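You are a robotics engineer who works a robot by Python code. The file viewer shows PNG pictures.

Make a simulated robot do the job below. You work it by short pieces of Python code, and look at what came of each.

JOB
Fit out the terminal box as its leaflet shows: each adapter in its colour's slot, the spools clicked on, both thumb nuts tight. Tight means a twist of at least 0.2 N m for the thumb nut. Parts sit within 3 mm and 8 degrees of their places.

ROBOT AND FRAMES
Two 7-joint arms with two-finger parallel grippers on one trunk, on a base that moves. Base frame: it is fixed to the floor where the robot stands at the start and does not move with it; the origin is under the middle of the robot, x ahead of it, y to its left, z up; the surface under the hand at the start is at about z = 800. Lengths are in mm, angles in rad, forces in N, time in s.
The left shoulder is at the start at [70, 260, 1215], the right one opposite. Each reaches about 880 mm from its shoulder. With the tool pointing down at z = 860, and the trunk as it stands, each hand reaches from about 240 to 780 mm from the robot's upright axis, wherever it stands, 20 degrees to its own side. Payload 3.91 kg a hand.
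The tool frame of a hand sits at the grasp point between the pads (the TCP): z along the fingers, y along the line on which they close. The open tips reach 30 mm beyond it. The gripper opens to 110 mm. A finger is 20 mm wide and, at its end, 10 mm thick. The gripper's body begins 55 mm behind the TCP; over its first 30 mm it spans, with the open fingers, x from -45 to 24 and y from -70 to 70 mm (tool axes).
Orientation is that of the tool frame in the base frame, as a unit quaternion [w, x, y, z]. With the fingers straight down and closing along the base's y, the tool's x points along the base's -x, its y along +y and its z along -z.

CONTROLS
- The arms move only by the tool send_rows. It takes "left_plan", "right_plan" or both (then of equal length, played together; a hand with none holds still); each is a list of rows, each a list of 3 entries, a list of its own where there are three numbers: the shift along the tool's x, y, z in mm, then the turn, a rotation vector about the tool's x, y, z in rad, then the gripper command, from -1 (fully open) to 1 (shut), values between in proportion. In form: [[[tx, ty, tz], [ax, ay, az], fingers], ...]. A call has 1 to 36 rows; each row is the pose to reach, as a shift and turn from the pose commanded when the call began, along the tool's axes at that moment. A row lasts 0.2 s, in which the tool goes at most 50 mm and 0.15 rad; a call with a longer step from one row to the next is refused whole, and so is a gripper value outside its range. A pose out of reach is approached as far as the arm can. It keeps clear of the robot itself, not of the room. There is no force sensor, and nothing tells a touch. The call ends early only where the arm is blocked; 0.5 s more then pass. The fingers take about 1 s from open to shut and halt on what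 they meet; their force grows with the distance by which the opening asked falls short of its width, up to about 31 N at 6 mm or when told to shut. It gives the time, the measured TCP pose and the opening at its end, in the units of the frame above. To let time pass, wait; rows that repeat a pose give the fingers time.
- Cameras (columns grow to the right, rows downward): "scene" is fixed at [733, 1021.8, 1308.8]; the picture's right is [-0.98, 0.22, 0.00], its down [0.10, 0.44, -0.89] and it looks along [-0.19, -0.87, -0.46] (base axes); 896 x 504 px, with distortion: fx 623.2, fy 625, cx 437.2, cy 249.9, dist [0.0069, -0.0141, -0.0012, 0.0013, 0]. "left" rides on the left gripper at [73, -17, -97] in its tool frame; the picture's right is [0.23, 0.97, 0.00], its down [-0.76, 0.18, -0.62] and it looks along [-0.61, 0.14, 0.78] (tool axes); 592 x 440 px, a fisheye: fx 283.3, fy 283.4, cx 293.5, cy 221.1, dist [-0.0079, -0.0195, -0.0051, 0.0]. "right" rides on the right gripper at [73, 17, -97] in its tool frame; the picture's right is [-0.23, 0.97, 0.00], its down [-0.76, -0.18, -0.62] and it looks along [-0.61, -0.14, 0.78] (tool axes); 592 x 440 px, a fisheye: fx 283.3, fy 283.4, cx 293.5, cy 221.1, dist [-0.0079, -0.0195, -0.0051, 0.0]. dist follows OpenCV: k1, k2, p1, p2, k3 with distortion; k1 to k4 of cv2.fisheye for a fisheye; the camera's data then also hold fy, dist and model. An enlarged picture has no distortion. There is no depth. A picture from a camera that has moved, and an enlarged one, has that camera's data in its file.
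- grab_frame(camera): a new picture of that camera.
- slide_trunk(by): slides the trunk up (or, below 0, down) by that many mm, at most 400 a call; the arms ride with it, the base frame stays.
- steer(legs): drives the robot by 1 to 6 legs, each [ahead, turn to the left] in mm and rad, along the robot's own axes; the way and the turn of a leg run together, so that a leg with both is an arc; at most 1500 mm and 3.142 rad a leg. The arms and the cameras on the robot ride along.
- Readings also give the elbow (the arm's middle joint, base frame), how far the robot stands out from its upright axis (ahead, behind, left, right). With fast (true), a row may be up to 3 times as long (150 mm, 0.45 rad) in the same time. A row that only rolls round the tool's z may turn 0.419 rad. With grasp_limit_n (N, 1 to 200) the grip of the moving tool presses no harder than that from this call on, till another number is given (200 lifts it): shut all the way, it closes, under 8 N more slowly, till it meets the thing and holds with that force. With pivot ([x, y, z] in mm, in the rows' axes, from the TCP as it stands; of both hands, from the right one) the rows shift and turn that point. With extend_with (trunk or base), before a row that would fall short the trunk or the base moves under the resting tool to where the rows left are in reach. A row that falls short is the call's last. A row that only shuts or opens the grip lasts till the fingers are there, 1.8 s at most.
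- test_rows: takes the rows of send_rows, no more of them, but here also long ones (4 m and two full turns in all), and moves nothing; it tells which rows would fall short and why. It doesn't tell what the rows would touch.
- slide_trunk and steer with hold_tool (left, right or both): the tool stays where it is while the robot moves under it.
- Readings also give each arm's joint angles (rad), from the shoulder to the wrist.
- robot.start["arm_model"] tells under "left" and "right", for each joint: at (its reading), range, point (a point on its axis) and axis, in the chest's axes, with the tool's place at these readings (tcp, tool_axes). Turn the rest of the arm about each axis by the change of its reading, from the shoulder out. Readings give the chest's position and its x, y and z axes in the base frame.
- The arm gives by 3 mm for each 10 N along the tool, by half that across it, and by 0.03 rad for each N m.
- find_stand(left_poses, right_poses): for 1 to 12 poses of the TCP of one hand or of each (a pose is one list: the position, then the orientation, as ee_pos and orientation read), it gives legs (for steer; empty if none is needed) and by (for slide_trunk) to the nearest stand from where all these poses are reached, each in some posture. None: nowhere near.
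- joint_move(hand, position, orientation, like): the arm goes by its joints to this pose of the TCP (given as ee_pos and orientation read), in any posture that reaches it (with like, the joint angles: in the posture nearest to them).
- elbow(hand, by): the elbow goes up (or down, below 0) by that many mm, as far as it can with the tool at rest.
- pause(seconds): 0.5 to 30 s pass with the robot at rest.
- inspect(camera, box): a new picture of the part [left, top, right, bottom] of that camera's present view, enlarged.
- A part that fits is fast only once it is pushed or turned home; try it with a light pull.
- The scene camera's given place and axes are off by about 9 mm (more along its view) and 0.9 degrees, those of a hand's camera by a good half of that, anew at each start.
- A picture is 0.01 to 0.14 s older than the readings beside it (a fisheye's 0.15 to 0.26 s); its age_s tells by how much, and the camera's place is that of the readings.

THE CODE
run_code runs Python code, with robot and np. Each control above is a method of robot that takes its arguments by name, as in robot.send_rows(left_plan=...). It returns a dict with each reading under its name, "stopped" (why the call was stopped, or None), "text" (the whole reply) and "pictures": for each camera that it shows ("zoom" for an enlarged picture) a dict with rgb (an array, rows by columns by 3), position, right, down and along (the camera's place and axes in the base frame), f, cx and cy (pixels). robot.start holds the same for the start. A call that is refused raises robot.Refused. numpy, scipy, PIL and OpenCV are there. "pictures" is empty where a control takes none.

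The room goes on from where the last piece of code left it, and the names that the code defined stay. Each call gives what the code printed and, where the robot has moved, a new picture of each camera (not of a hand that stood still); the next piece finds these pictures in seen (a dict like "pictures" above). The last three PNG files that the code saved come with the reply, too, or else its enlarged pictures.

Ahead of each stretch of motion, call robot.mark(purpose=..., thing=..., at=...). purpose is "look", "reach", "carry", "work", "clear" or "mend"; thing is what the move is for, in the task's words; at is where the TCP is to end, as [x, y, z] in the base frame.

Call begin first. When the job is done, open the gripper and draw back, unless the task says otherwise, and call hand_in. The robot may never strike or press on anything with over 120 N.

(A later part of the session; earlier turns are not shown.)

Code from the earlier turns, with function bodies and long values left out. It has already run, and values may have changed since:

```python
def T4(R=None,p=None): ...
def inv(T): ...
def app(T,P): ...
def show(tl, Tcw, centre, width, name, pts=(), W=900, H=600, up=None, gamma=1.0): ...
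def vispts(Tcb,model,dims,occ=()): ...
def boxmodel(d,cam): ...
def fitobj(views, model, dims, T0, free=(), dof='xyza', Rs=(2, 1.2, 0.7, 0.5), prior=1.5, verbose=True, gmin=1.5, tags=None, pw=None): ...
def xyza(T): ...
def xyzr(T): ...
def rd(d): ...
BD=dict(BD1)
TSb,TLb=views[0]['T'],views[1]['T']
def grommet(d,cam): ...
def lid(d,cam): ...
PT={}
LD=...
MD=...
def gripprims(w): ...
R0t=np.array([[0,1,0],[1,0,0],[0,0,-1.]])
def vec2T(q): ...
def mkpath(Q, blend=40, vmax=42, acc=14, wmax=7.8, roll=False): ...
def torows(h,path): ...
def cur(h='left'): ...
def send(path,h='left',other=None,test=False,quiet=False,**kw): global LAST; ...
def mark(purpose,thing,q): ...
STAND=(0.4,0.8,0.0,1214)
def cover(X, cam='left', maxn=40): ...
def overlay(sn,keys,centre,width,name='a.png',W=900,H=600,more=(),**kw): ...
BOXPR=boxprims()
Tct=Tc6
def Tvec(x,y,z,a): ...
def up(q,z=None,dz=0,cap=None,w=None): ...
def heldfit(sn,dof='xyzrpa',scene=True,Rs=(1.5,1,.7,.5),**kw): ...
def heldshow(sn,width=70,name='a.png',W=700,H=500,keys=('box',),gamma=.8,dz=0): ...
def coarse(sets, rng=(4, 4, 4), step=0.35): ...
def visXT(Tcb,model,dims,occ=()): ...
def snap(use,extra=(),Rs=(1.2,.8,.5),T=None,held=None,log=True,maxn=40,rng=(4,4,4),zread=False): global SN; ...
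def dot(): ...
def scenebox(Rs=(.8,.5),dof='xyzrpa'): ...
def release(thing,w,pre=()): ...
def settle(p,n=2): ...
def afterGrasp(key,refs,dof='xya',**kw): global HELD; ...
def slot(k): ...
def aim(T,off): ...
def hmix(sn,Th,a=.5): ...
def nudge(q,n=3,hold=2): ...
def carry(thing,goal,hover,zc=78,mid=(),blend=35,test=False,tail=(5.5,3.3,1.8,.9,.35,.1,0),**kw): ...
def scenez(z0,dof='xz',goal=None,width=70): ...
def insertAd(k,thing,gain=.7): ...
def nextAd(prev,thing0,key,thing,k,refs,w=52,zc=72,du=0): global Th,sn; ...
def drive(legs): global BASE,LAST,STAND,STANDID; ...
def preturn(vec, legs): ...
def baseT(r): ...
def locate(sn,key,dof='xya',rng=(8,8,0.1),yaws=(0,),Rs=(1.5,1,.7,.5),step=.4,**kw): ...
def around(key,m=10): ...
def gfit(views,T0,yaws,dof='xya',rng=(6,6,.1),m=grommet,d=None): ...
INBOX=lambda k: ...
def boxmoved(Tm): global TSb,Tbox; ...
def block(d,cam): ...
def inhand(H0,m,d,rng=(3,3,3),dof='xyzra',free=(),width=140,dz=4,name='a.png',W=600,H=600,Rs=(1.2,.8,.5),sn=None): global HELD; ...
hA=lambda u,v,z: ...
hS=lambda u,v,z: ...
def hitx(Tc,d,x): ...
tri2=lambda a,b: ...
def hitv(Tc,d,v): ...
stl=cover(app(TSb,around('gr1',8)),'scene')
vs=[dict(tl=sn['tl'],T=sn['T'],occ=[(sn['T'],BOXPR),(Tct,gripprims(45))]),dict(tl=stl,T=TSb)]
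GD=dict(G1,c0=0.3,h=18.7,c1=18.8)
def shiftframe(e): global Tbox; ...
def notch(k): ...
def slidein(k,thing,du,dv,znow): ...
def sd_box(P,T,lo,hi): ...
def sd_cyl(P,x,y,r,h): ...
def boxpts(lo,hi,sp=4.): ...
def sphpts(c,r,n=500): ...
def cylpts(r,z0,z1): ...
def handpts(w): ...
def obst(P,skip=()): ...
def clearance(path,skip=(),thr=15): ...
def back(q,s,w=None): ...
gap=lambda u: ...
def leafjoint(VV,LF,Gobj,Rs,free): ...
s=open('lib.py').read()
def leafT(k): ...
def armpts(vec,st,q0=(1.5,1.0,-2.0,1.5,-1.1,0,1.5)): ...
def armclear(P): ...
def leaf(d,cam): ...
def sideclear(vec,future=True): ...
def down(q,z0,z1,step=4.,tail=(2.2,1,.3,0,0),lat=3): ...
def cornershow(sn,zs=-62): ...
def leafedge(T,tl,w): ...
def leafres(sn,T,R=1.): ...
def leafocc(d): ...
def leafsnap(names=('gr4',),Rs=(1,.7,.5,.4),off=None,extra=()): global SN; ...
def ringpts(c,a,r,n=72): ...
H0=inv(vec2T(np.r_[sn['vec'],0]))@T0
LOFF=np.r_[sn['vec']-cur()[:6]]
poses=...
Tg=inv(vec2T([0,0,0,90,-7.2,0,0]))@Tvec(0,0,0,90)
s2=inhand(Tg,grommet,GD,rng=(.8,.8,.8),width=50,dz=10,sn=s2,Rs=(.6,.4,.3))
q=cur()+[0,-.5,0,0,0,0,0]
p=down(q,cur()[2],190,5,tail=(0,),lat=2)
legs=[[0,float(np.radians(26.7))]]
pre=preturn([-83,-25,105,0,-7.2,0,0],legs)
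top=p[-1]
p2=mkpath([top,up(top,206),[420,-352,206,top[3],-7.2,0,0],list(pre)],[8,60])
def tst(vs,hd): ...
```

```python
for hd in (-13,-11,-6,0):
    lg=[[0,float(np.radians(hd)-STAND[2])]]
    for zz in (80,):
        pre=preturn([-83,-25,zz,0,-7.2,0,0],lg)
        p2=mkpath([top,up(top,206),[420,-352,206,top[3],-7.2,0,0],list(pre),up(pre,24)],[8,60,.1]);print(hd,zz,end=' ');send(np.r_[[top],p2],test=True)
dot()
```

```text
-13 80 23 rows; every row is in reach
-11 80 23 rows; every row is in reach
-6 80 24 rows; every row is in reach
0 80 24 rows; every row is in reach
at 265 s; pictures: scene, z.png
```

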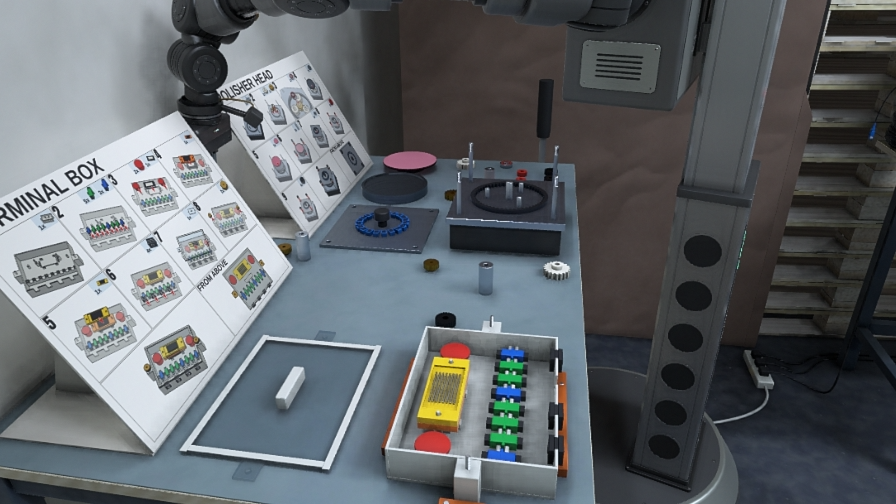

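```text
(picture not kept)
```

```python
mark('carry','grommet',[-83.5,-25,27,0,-7,0,0]);r=send(p)
if not r['stopped']:
    sn=leafsnap(names=());print(sideclear(sn['vec'],'up'))
    if sn['vec'][2]>186:
        legs=[[0,float(np.radians(-13)-STAND[2])]];pre=preturn([-83,-25,81,0,-7.2,0,0],legs)
        top=cur();p2=mkpath([top,up(top,206),[420,-352,206,top[3],-7.2,0,0],list(pre)],[8,60]);r=send(p2)
        if not r['stopped']: r=drive(legs);print(cur())
dot()
```

```text
t 269.1 stop None | read [ 512.65 -357.84  188.12   89.89   -7.09   -0.16] w 13.8 | read-cmd [ 2.15 -2.64 -1.88 -0.16  0.11 -0.26] | q [ 1.89  0.65 -2.18  1.   -1.25  0.35  2.25] chest z 1228.3
16 tiles n 371/553 med 0.016 inl 1.00 seen [ 511.89 -355.59  185.97   89.86   -6.73   -0.14] seen-cmd [ 1.39 -0.39 -4.03 -0.19  0.47 -0.24] seen-read [-0.76  2.25 -2.15 -0.03  0.36  0.02]
[2.96 1.75]
at 269 s; pictures: scene, left, z.png
```

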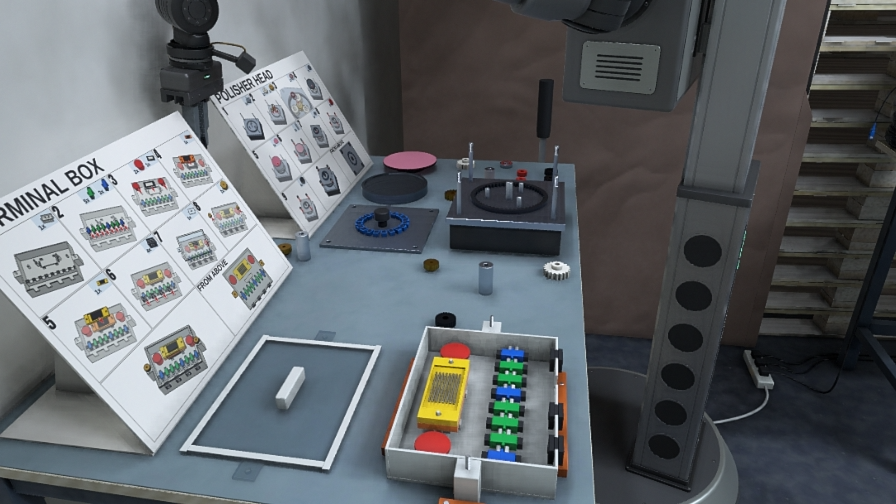

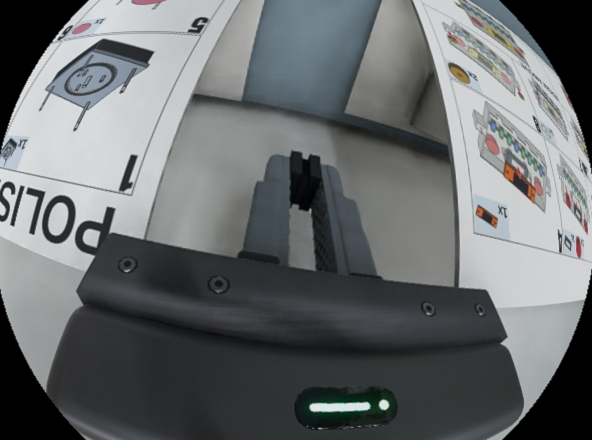

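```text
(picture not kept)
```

```python
legs=[[0,float(np.radians(-13)-STAND[2])]];pre=preturn([-83,-25,81,0,-7.2,0,0],legs)
top=cur();p2=mkpath([top,up(top,207),[420,-352,207,top[3],-7.2,0,0],list(pre)],[7,60]);r=send(p2)
if not r['stopped']:
    r=drive(legs);print(cur())
dot()
```

```text
t 273.6 stop None | read [ 162.65 -166.58   81.83  -27.02   -7.25    0.31] w 13.8 | read-cmd [ 1.79 -0.93  0.83 -0.26 -0.05  0.31] | q [ 1.74  1.74 -1.92  2.07 -1.41  0.01  0.18] chest z 1229.9
base [118.7   -1.5    0.   -12.79] [119.3, 0.2, -0.22] [118.7, -1.5, 1231.2] None
t 275.5 stop None | read [-82.78 -24.19  81.63  -0.14  -7.25   0.37] w 13.8 | read-cmd [ 1.64  1.04  0.63 -0.36 -0.05  0.37] | q [ 1.74  1.74 -1.92  2.07 -1.41  0.01  0.18] chest z 1231.2
[-84.41 -25.23  81.     0.21  -7.2   -0.     0.  ]
at 275 s; pictures: scene, right, left, z.png
```

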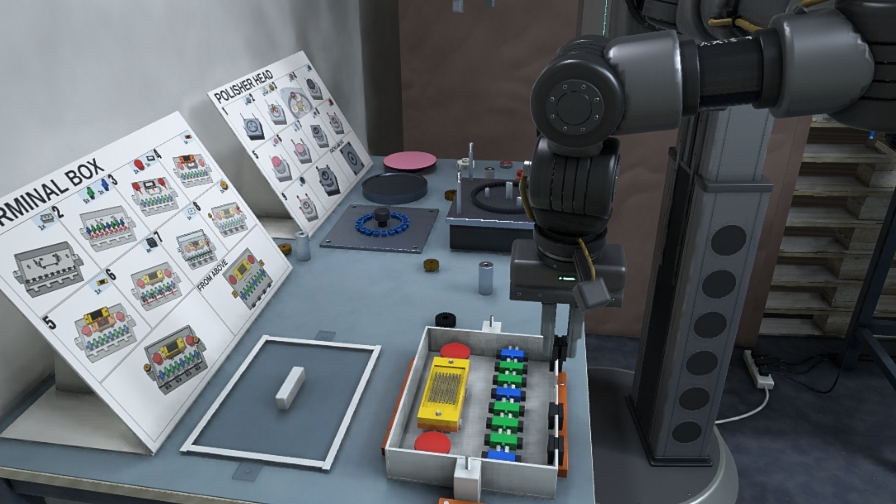

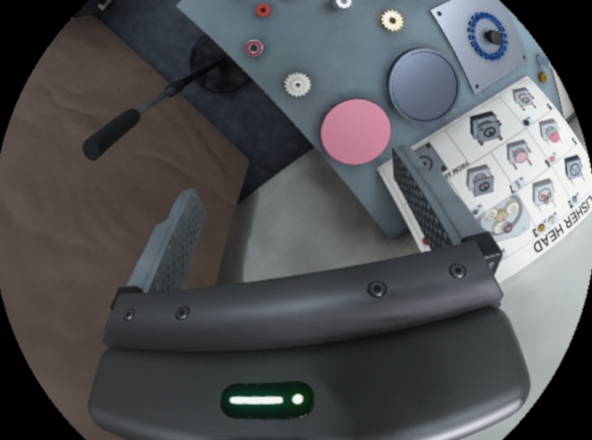

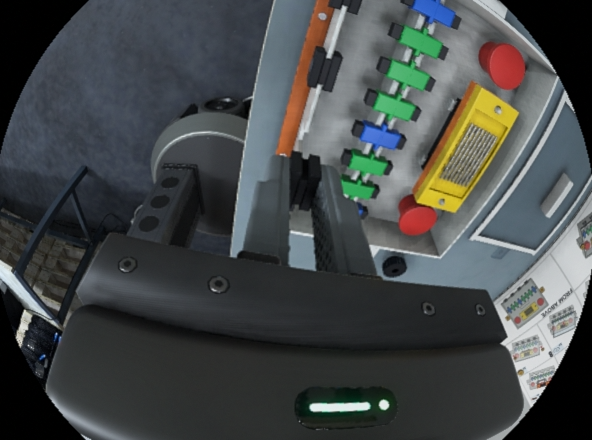

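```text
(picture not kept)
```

```python
Tg=inv(vec2T([0,0,0,90,-7.0,0,0]))@Tvec(0,0,0,90);Tg[:3,3]=[1.3,0,35.2]
HELD=[Tg,grommet,GD];print(rd(GD))
sn=snap(['box'],held=HELD,rng=(5,5,4))
Th=heldfit(sn,dof='xyzra',Rs=(1,.7,.5,.4),gmin=.8);heldshow(sn,60,'a.png',dz=9,keys=())
print('in tool',(inv(inv(sn['T'])@Tct)@Th)[:3,3]);dot()
```

```text
{'g': 1.81, 't': 7.45, 'w': 11.46, 'h': 18.7, 'cw': 7.99, 'c0': 0.3, 'c1': 18.8}
snap 15 tiles sc 0.78 n 584/605 med 0.038 inl 0.95 | seen [-85.54 -22.43  81.74  -0.12  -6.96   0.36] | seen-cmd [-1.13  2.81  0.74 -0.33  0.24  0.36]
n [116, 79] of [119, 158] med 0.037 inl 0.88
held at [-85.04 -24.03  73.42  -0.37   0.36   0.12] expected [-85.58 -21.77  76.42   0.04   0.36  -0.16]
in tool [-0.58  0.56 38.44]
at 275 s; pictures: a.png, z.png
```

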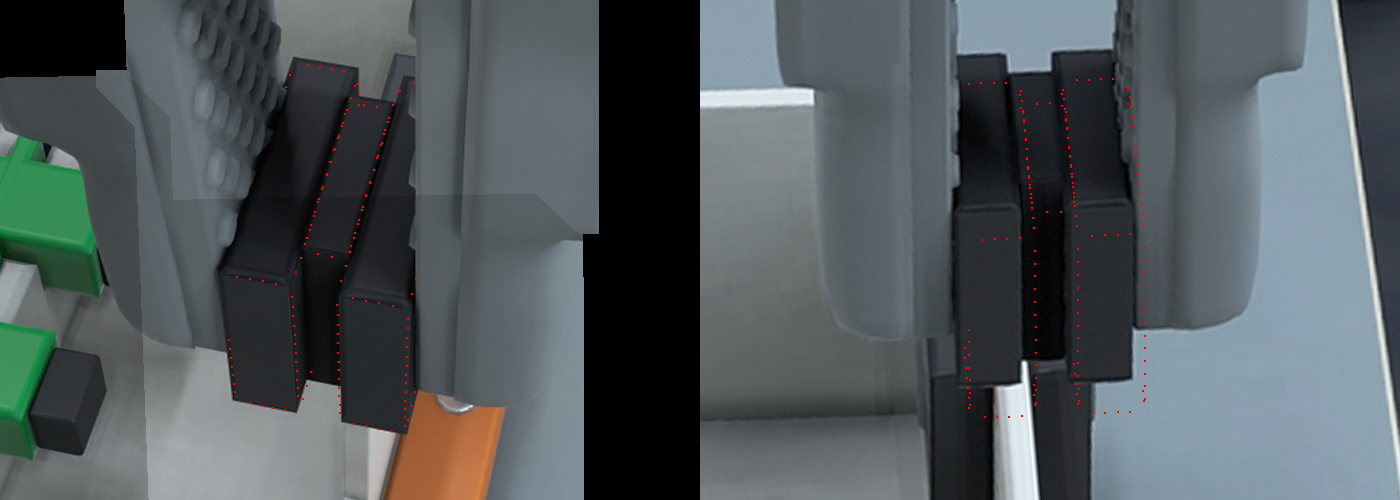

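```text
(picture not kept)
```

```python
def heldfit2(sn,rng=(2,2,2),dof='xyzra',Rs=(.6,.45,.35),**kw):
    T0=inv(sn['T'])@Tct@HELD[0];m,d=HELD[1:]
    vs=[dict(tl=sn['tl'],T=sn['T'],occ=[(Tct,gripprims(sn['w']+1.5)),(sn['T'],BOXPR)])]
    oc=[(TSb@inv(sn['T'])@Tct,gripprims(sn['w']+1.5)),(TSb,BOXPR)];sn['stl']=cover(vispts(TSb@T0,m,d),'scene');vs.append(dict(tl=sn['stl'],T=TSb,occ=oc))
    sets=[(v['tl'],*visXT(v['T']@T0,m,d,v['occ']),v['T'][:3,:3]) for v in vs];sh=coarse(sets,rng,.2)
    T,_=fitobj(vs,m,d,T4(p=sh)@T0,dof=dof,Rs=Rs,**kw);sn['Th']=T;sn['vs']=vs
    print('held at',xyzr(T),'expected',xyzr(T0),'in tool',(inv(inv(sn['T'])@Tct)@T)[:3,3]);return T
Th=heldfit2(sn,gmin=.8);heldshow(sn,50,'a.png',dz=9,keys=());dot()
```

```text
n [119, 79] of [121, 164] med 0.042 inl 0.92
held at [-85.03 -23.93  73.43   0.46   0.36  -0.07] expected [-85.58 -21.77  76.42   0.04   0.36  -0.16] in tool [-0.48  0.57 38.43]
at 275 s; pictures: a.png, z.png
```

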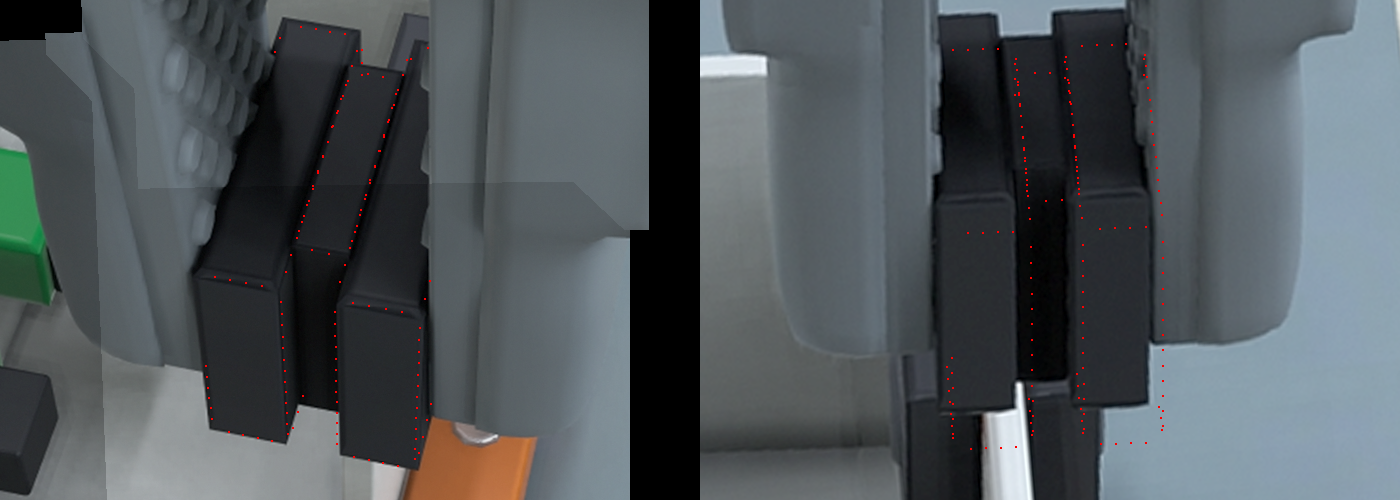

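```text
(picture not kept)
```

```python
q=np.array([-83.0,-28.3,49.8,cur()[3],-7.2,0,0]);c=cur();P=[]
for i,t in enumerate((28,21,14,9,5.5,3.3,1.8,.9,.35,.1,0,0,0)):
    f=min(1,(i+1)/3);x=c+f*(q-c);x[2]=q[2]+t;P.append(x)
mark('carry','grommet',q);r=send(P)
sn=snap(['box'],held=HELD,rng=(3,3,3))
Th=heldfit2(sn,gmin=.8);heldshow(sn,50,'a.png',dz=3);dot()
```

```text
t 278.1 stop None | read [-81.36 -26.47  50.72  -0.05  -7.05   0.25] w 13.8 | read-cmd [ 1.64  1.83  0.92 -0.27  0.15  0.25] | q [ 1.68  1.71 -2.    2.04 -1.27 -0.04  0.17] chest z 1230.1
snap 16 tiles sc 0.62 n 467/520 med 0.046 inl 0.97 | seen [-81.6  -27.22  51.39  -0.16  -6.94   0.52] | seen-cmd [ 1.4   1.08  1.59 -0.38  0.26  0.52]
n [127, 157] of [135, 157] med 0.053 inl 0.94
held at [-81.88 -25.9   46.42   0.83   0.51  -0.26] expected [-81.64 -26.56  46.07   0.06   0.51  -0.23] in tool [ 1.91 -0.24 34.78]
at 278 s; pictures: scene, left, a.png, z.png
```

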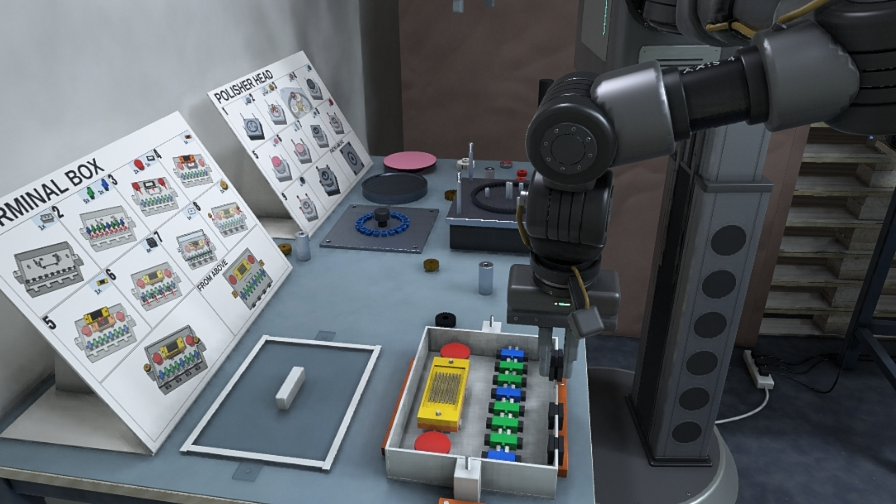

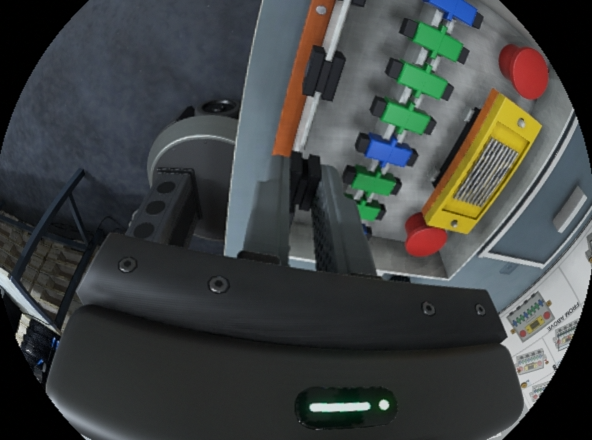

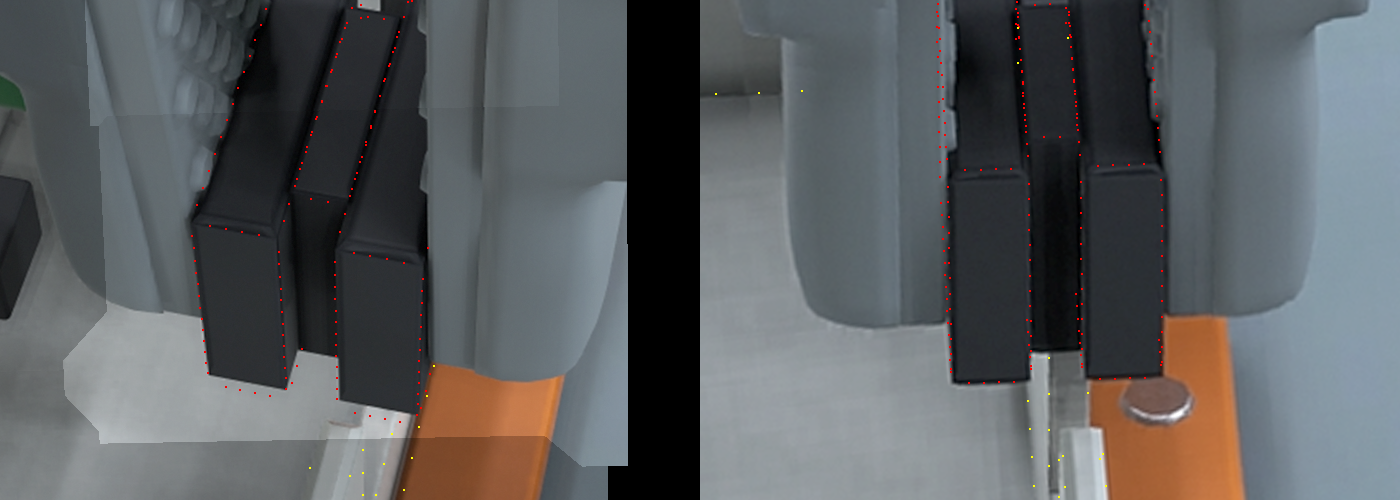

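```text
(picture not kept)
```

```python
for zz in (34.9,35.2):
    Tg=inv(vec2T([0,0,0,90,-7.0,0,0]))@Tvec(0,0,0,90);Tg[:3,3]=[1.5,0,zz]
    T0=inv(sn['T'])@Tct@Tg
    T,_=fitobj(sn['vs'][:1],grommet,GD,T0,dof='xy',Rs=(.6,.45,.35),gmin=.8);print('hand',xyzr(T),(inv(inv(sn['T'])@Tct)@T)[:3,3]);Thh=T
    T,_=fitobj(sn['vs'][1:],grommet,GD,T0,dof='xy',Rs=(.6,.45,.35),gmin=.8);print('scene',xyzr(T))
sn['Th']=Thh;heldshow(sn,50,'a.png',dz=6,keys=());dot()
print({k:v for k,v in BD.items() if k[0] in 'nH'})
```

```text
n [132] of [132] med 0.055 inl 0.97
hand [-81.7  -26.75  46.35   0.06   0.51  -0.23] [ 1.08 -0.06 34.95]
n [157] of [157] med 0.058 inl 0.94
scene [-81.89 -26.02  46.35   0.06   0.51  -0.23]
n [130] of [130] med 0.051 inl 0.98
hand [-81.65 -26.93  46.05   0.06   0.51  -0.23] [ 0.94 -0.01 35.27]
n [157] of [157] med 0.053 inl 0.94
scene [-81.91 -26.41  46.05   0.06   0.51  -0.23]
{'H': np.float64(41.361103285503766), 'nb': np.float64(21.545355978479353), 'nw': np.float64(16.099140184056424), 'np': np.float64(49.7817918133075), 'nc': np.float64(-0.06490876815114154), 'nu': np.float64(42.03864006863055)}
at 278 s; pictures: a.png, z.png
```

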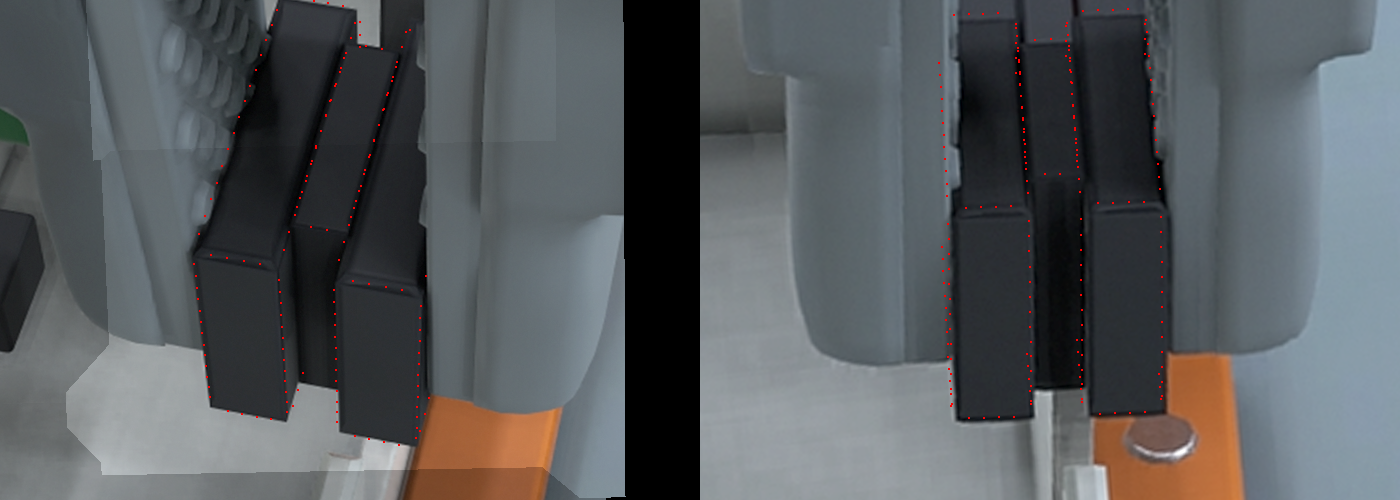

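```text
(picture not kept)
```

```python
Tg[:3,3]=[1.1,-.1,35.1];HELD=[Tg,grommet,GD]
r=nudge(cur()+[-1.5,1.5,-2.2,0,0,0,0],3,3)
sn=snap(['box'],held=HELD,rng=(2,2,2));T0=inv(sn['T'])@Tct@HELD[0];print('hand',xyzr(T0))
oc=[(TSb@inv(sn['T'])@Tct,gripprims(sn['w']+1.5)),(TSb,BOXPR)];vS=dict(tl=cover(vispts(TSb@T0,grommet,GD),'scene'),T=TSb,occ=oc)
T,_=fitobj([vS],grommet,GD,T0,dof='xy',Rs=(.8,.6,.45,.35),gmin=.8);print('scene',xyzr(T))
sn['Th']=T0;sn['vs']=[dict(tl=sn['tl'],T=sn['T'],occ=[(Tct,gripprims(sn['w']+1.5))]),vS];heldshow(sn,40,'a.png',dz=0);dot()
```

```text
t 279.4 stop None | read [-82.62 -24.6   48.02  -0.05  -7.05   0.25] w 13.8 | read-cmd [ 1.88  2.2   0.42 -0.27  0.15  0.25] | q [ 1.67  1.71 -2.    2.04 -1.26 -0.04  0.15] chest z 1230.1
snap 17 tiles sc 0.51 n 458/515 med 0.054 inl 0.95 | seen [-83.6  -25.34  49.01  -0.16  -6.9    0.54] | seen-cmd [ 0.9   1.46  1.41 -0.37  0.3   0.54]
hand [-83.75 -24.86  43.81   0.1    0.53  -0.23]
n [152] of [156] med 0.058 inl 0.97
scene [-83.77 -24.01  43.82   0.1    0.53  -0.23]
at 279 s; pictures: scene, a.png, z.png
```

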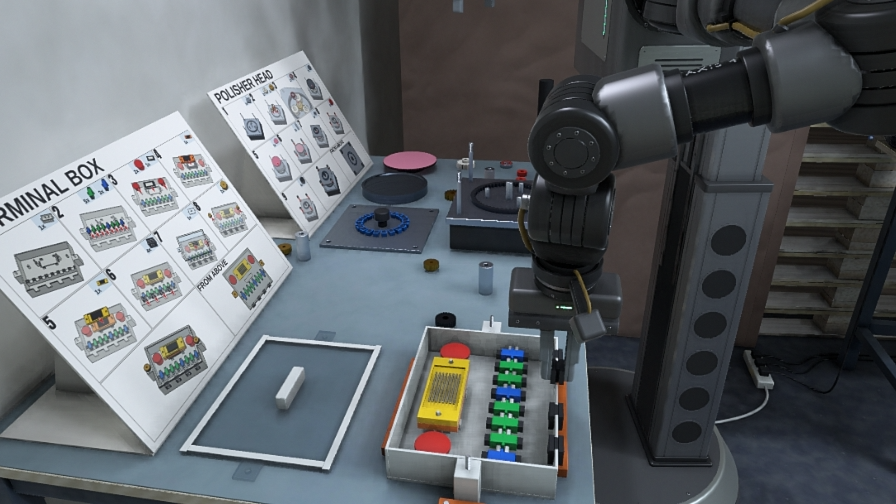

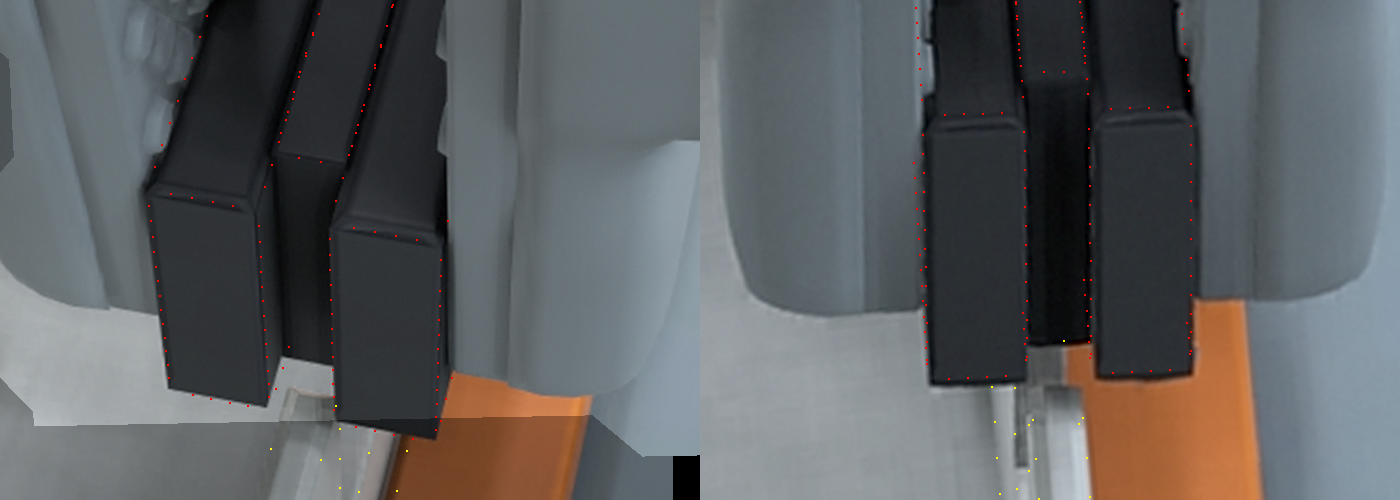

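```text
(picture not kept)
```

```python
T=slidein(3,'grommet',0.05,-0.1,43.7);dot()
```

```text
t 280.9 stop None | read [-81.68 -23.98  42.93  -0.05  -7.24   0.38] w 13.8 | read-cmd [ 2.77  2.92  0.63 -0.26 -0.04  0.38] | q [ 1.66  1.71 -2.02  2.03 -1.24 -0.04  0.15] chest z 1230.1
n [152] of [152] med 0.081 inl 0.87
scene: part at [-83.42 -25.    37.89   0.  ] goal [-83.5 -25.   22.    0. ]
t 282.6 stop None | read [-84.46 -24.7   26.52  -0.15  -7.15   0.31] w 13.8 | read-cmd [-0.01  2.2   3.02 -0.36  0.05  0.31] | q [ 1.63  1.68 -2.06  2.   -1.16 -0.06  0.13] chest z 1230.2
n [107] of [107] med 0.080 inl 0.82
scene: part at [-83.8  -25.    21.28   0.  ] goal [-83.5 -25.   22.    0. ]
at 283 s; pictures: scene, left, a.png, z.png
```

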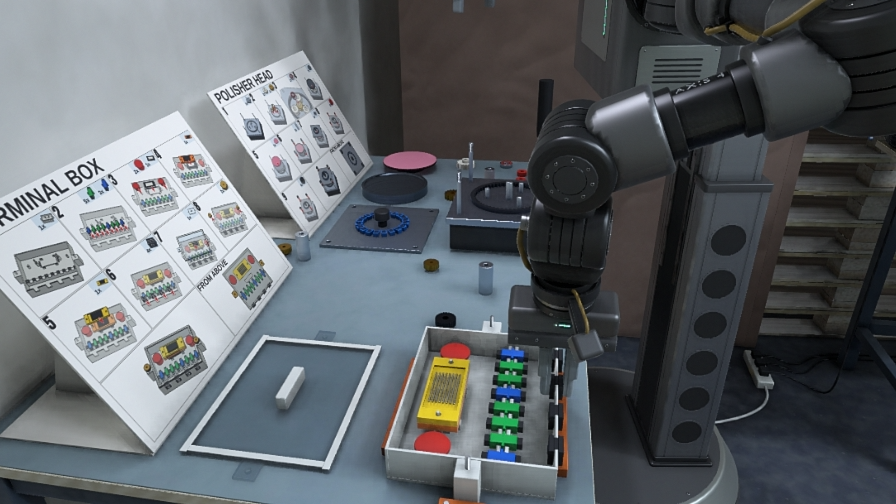

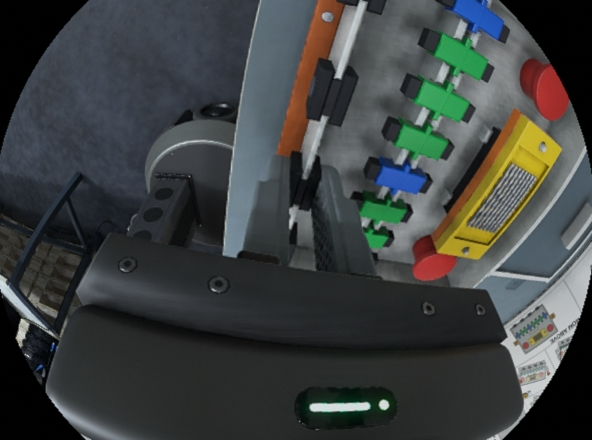

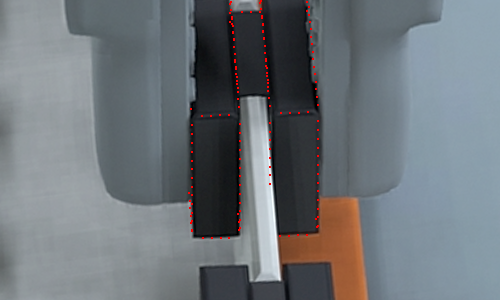

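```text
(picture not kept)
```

```python
print(rd(LD));i=s.rfind('def lid');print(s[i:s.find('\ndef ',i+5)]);print(rd(BD))
X=vispts(TSb@PT['lid'],lid,LD);tl=cover(np.r_[X,app(TSb@PT['lid'],np.random.RandomState(0).uniform([-85,-130,0],[85,130,5],(200,3)))],'scene')
show(tl,TSb,PT['lid'][:3,3],290,'a.png',[X],1500,1050,gamma=.9);dot()
```

```text
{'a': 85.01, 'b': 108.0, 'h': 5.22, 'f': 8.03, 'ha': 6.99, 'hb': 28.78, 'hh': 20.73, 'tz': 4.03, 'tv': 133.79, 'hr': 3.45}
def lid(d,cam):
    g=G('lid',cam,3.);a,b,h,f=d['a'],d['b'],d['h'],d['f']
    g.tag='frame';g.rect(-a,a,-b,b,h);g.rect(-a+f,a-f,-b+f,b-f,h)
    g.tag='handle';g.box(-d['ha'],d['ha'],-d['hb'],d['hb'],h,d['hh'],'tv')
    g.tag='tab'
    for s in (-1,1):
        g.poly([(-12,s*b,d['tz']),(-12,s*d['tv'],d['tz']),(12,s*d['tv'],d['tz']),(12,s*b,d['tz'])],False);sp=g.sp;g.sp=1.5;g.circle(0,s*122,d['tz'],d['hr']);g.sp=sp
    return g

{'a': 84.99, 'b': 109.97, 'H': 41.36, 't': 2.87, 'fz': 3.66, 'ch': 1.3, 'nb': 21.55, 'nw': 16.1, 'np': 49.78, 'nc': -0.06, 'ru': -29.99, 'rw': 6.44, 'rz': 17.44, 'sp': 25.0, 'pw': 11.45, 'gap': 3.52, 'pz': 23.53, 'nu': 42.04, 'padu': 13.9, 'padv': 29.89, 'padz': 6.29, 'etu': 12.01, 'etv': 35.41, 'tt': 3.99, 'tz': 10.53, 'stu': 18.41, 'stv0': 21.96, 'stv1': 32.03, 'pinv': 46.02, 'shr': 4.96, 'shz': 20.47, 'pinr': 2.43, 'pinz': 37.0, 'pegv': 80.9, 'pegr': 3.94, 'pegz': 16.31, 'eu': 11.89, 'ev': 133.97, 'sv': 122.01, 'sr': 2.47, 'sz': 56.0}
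at 283 s; pictures: a.png, z.png
```

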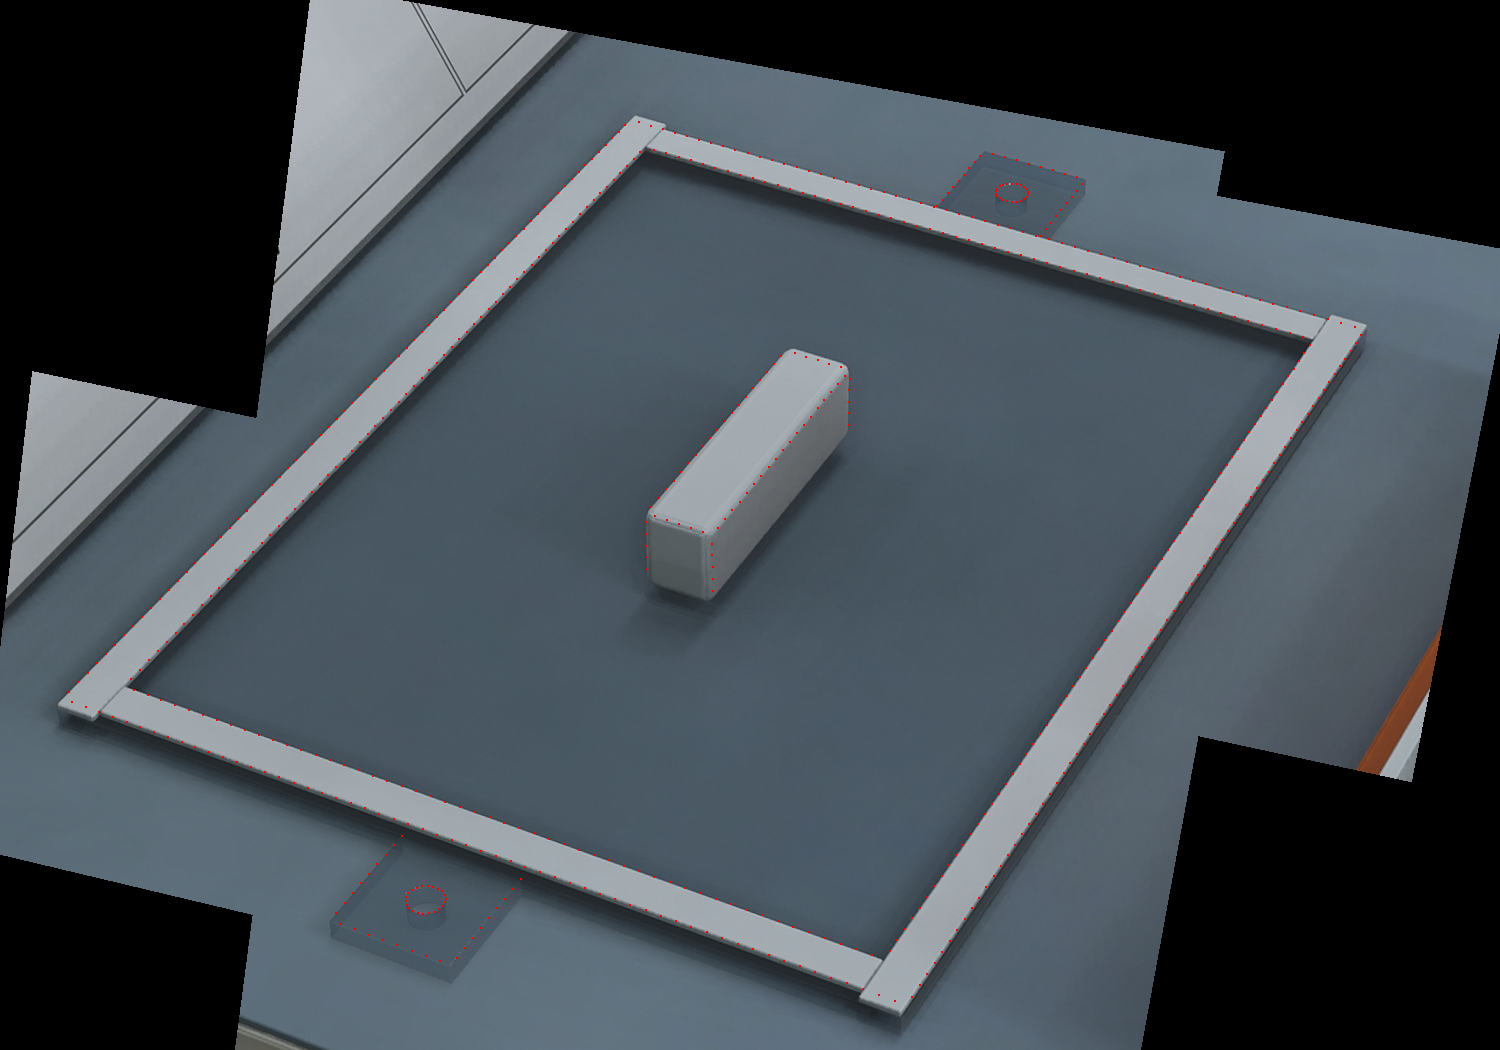

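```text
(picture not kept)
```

```python
b=xyza(PT['lid']);print(b)
ql=[b[0]-1.0,b[1]-1.2,7.0,b[3]+.2,0,0,34]
release('grommet',26,pre=[up(cur(),dz=1.5)]);PT['in_g3']=notch(3);MD['in_g3']=(grommet,GD)
c=cur();p=mkpath([c,up(c,72),up(ql,72),up(ql,dz=26)],30)
p=np.r_[p[:-1],[up(ql,dz=t) for t in (26,23,21.5,20.6,20.1,20,20)]]
t=send(p,test=True);print(clearance(p[3:],thr=15))
if 'every row' in t['text']:
    mark('reach','lid',ql);r=send(p)
    sn=snap(['lid','box'],rng=(3,3,3));overlay(sn,['lid','box'],[150,0,10],420,'a.png',1300,900)
dot()
```

```text
[230.85   1.69   0.    -0.14]
18 rows; every row is in reach
{('fing', 'lid'): (10.3, 14)}
t 287.0 stop None | read [231.27  -0.11  24.99  -0.45   0.13   0.19] w 33.9 | read-cmd [ 1.42 -0.6  -2.01 -0.52  0.13  0.19] | q [ 1.53  0.81 -2.01  1.01 -1.16  0.21  0.09] chest z 1230.9
snap 20 tiles sc 1.19 n 503/958 med 0.082 inl 0.73 | seen [230.24   1.13  26.59  -0.41   0.1    0.14] | seen-cmd [ 0.39  0.64 -0.41 -0.48  0.1   0.14]
at 287 s; pictures: scene, left, a.png, z.png
```

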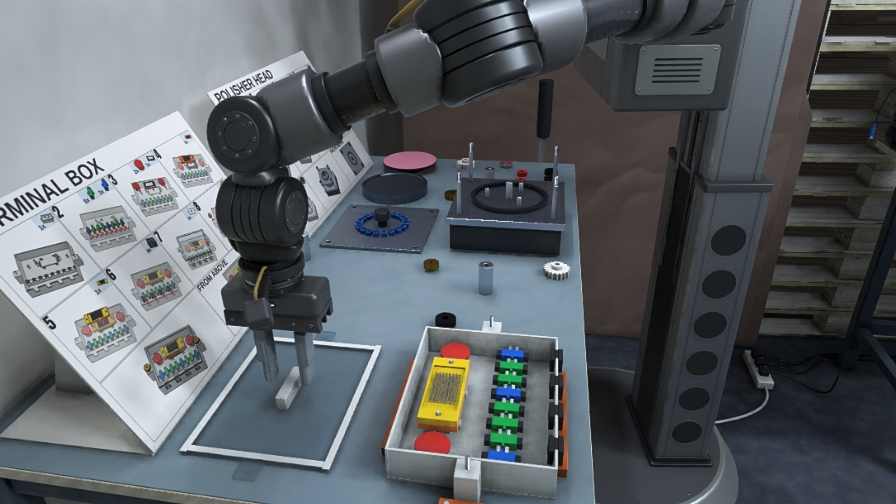

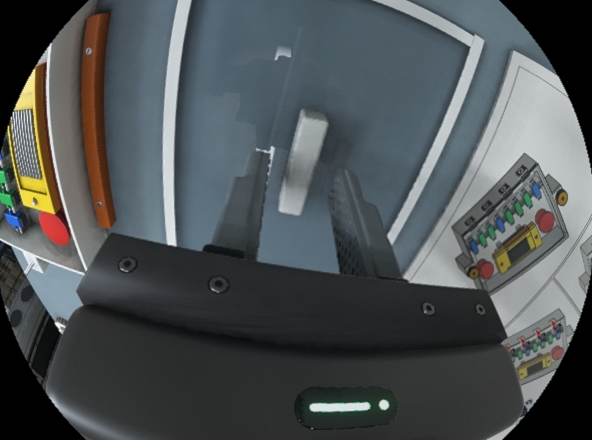

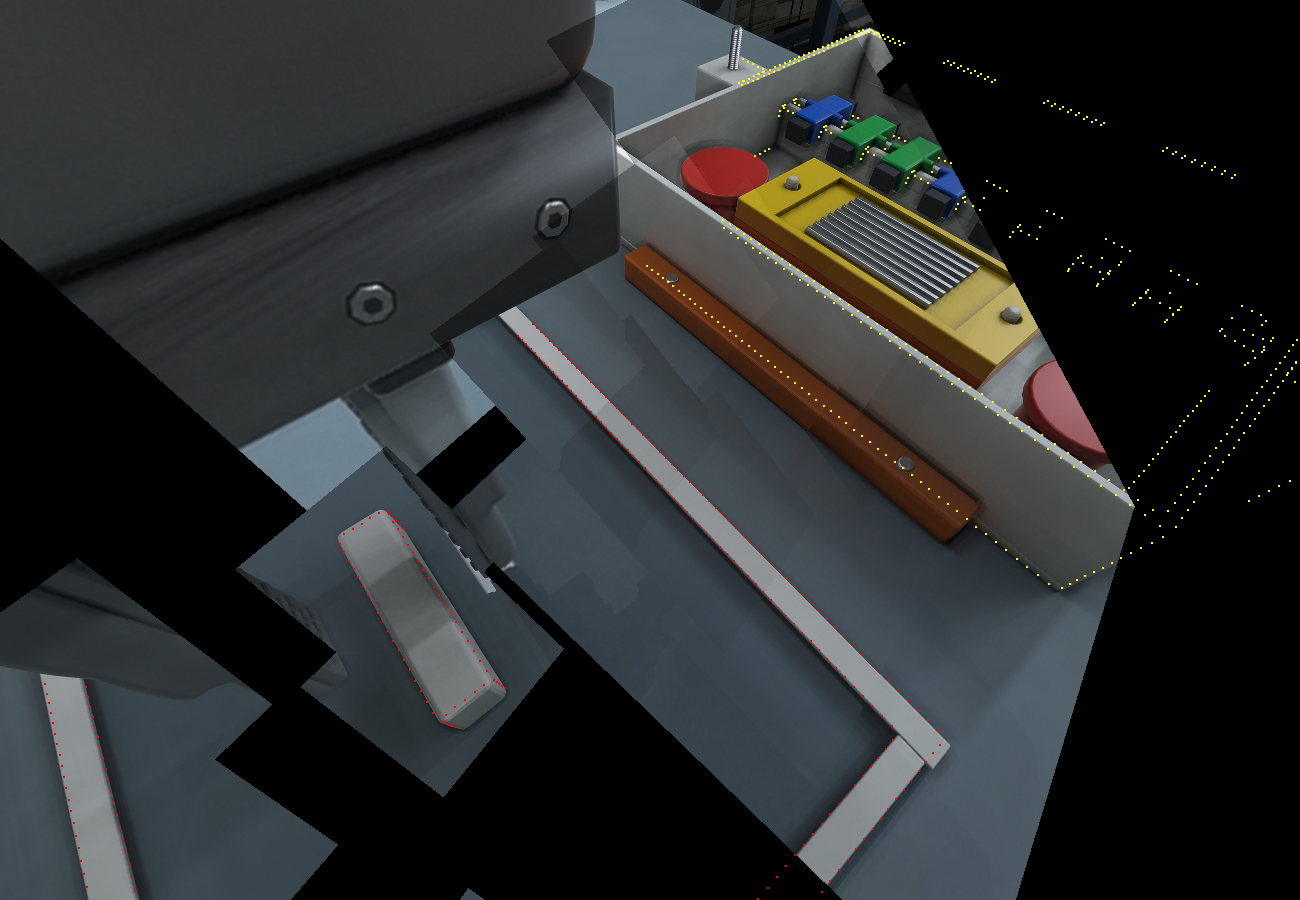

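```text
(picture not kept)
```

```python
Tm=scenebox(dof='xya')
keys=[k for k in PT if INBOX(k)]
Xall=np.concatenate([vispts(TSb@PT[k],*MD[k]) for k in keys]+[vispts(TSb,boxmodel,BD)]);tl=cover(Xall,'scene')
pts=[]
for k in keys:
    oc=[(TSb,BOXPR)]+[(TSb@PT[j],MD[j][0](MD[j][1],np.array([0,0,500.])).prims) for j in keys if j!=k]
    try:
        T,_=fitobj([dict(tl=tl,T=TSb,occ=oc)],*MD[k],PT[k],dof='xz',Rs=(1,.7,.5),verbose=False,gmin=1.);print(k,(T[:3,3]-PT[k][:3,3]).round(2),fitobj.info)
    except Exception as e: print(k,'n/a')
show(tl,TSb,[0,0,25],250,'a.png',[],1500,1200,gamma=.85);dot()
```

```text
n [751] of [761] med 0.039 inl 0.96
box moved by [-0.1   0.62  0.    0.    0.   -0.12]
S8 [-0.15  0.   -0.4 ] n [158] of [158] med 0.077 inl 0.91
S7 [-0.26  0.   -0.5 ] n [158] of [158] med 0.071 inl 0.89
S6 [ 0.01  0.   -0.52] n [161] of [161] med 0.072 inl 0.90
S5 [-0.23  0.   -0.49] n [161] of [161] med 0.072 inl 0.87
S4 [ 0.18  0.   -0.58] n [161] of [161] med 0.076 inl 0.93
S3 [ 0.33  0.   -0.36] n [166] of [169] med 0.063 inl 0.94
S1 [ 0.41  0.   -1.04] n [75] of [75] med 0.055 inl 0.96
S2 [-0.12  0.   -0.56] n [170] of [170] med 0.062 inl 0.91
in_sp1 [ 0.24  0.   -0.98] n [58] of [58] med 0.057 inl 0.92
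in_sp2 [-0.19  0.   -0.7 ] n [64] of [64] med 0.052 inl 0.89
in_split [0. 0. 0.] n [0] of [0] med 0.000 inl 1.00
in_or [-0.22  0.   -0.85] n [99] of [106] med 0.025 inl 0.92
in_yel [-0.2   0.   -0.17] n [280] of [280] med 0.070 inl 0.99
in_g1 [ 0.02  0.   -0.68] n [143] of [143] med 0.073 inl 0.90
in_g2 [-0.06  0.   -0.57] n [149] of [149] med 0.074 inl 0.91
in_g4 [-0.28  0.   -0.58] n [148] of [148] med 0.053 inl 0.88
in_g3 [-0.48  0.   -0.57] n [153] of [156] med 0.070 inl 0.90
at 287 s; pictures: a.png, z.png
```

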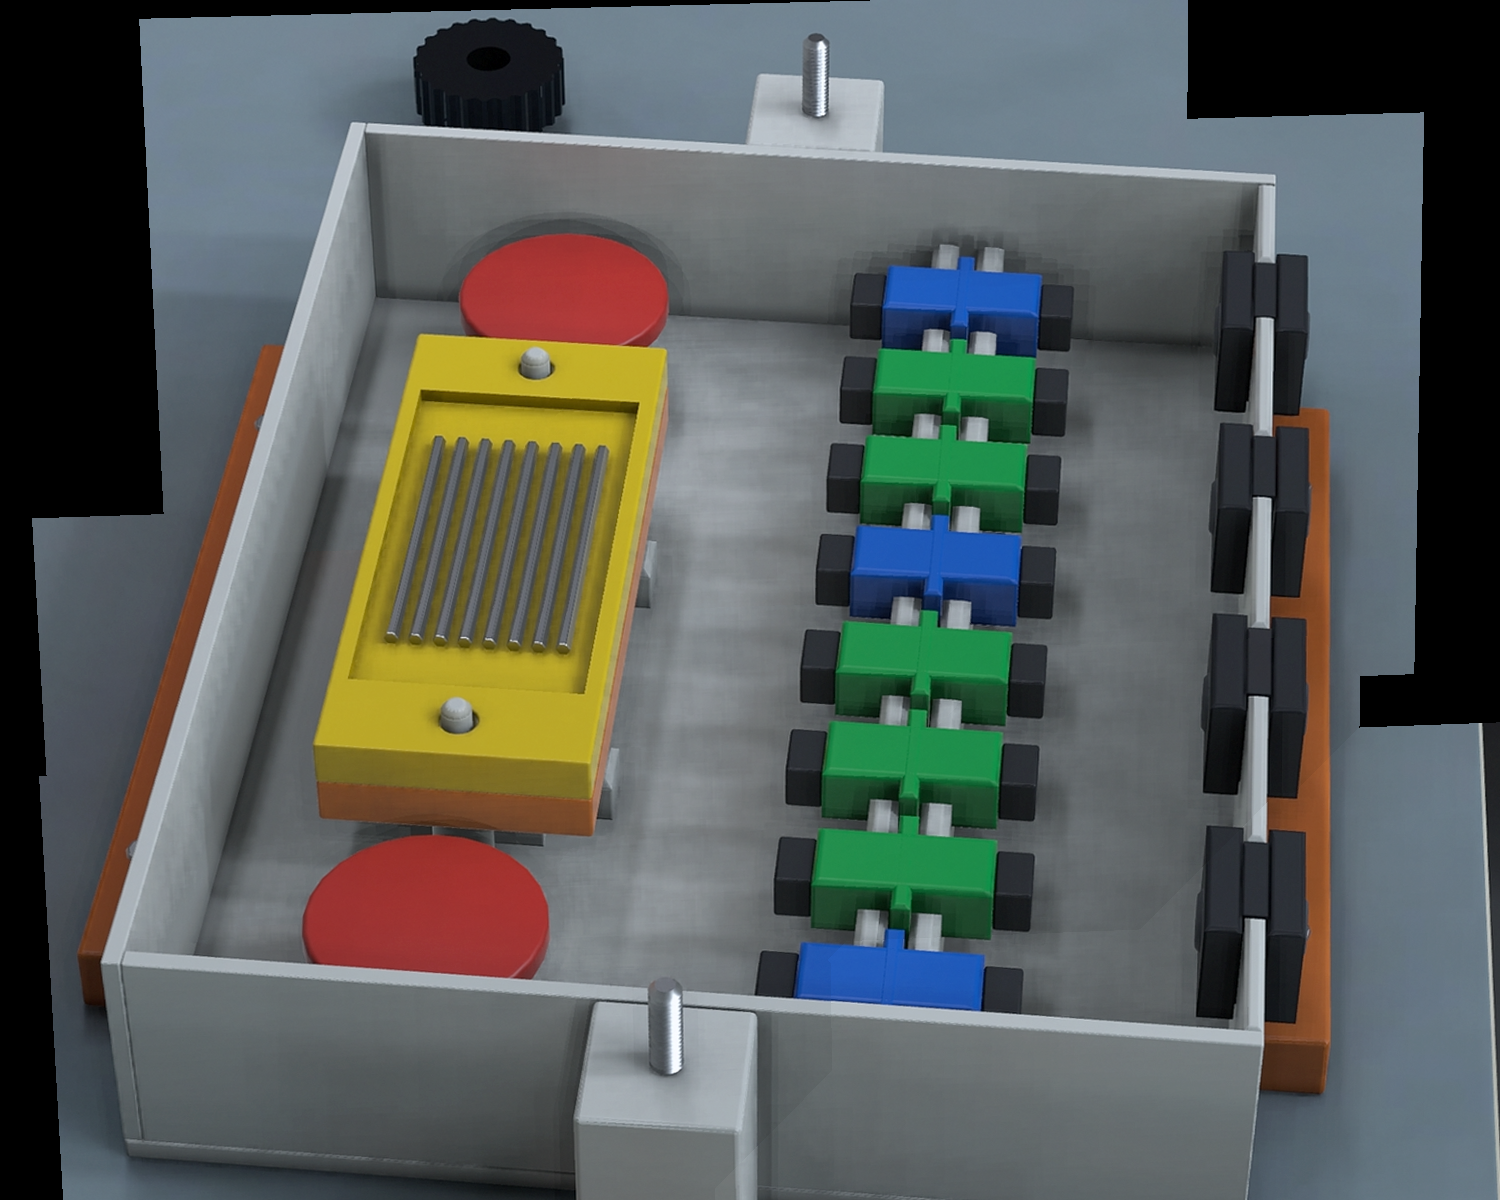

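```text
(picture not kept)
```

```python
boxmoved(Tm)
sn=snap(['lid','box'],rng=(2,2,2))
stl=cover(vispts(TSb@PT['lid'],lid,LD),'scene')
vs=[dict(tl=sn['tl'],T=sn['T'],occ=[(Tct,gripprims(sn['w']+1.5))]),dict(tl=stl,T=TSb,occ=[(TSb@inv(sn['T'])@Tct,gripprims(sn['w']+1.5))])]
T,d=fitobj(vs,lid,LD,PT['lid'],dof='xya',Rs=(1,.7,.5),gmin=.8);print(xyza(T),xyza(PT['lid']));PT['lid']=T
off=sn['vec']-cur()[:6];b=xyza(T)
q=cur();q[:3]=[b[0]-off[0],b[1]-off[1],7.0-off[2]]
c=cur();P=[]
for i,t in enumerate((17,12,7,3.5,1.4,.4,0,0)):
    f=min(1,(i+1)/3);x=c+f*(q-c);x[2]=q[2]+t;P.append(x)
P.append(up(q,w=0));mark('reach','lid',q);r=send(P)
sn=afterGrasp('lid',['box'],gmin=.8);dot()
```

```text
Traceback (most recent call last):
  File "code165", line 1, in <module>
    boxmoved(Tm)
    ~~~~~~~~^^^^
ValueError: setting an array element with a sequence. The requested array has an inhomogeneous shape after 1 dimensions. The detected shape was (2,) + inhomogeneous part.
at 287 s; pictures: none, as the robot has not moved
```

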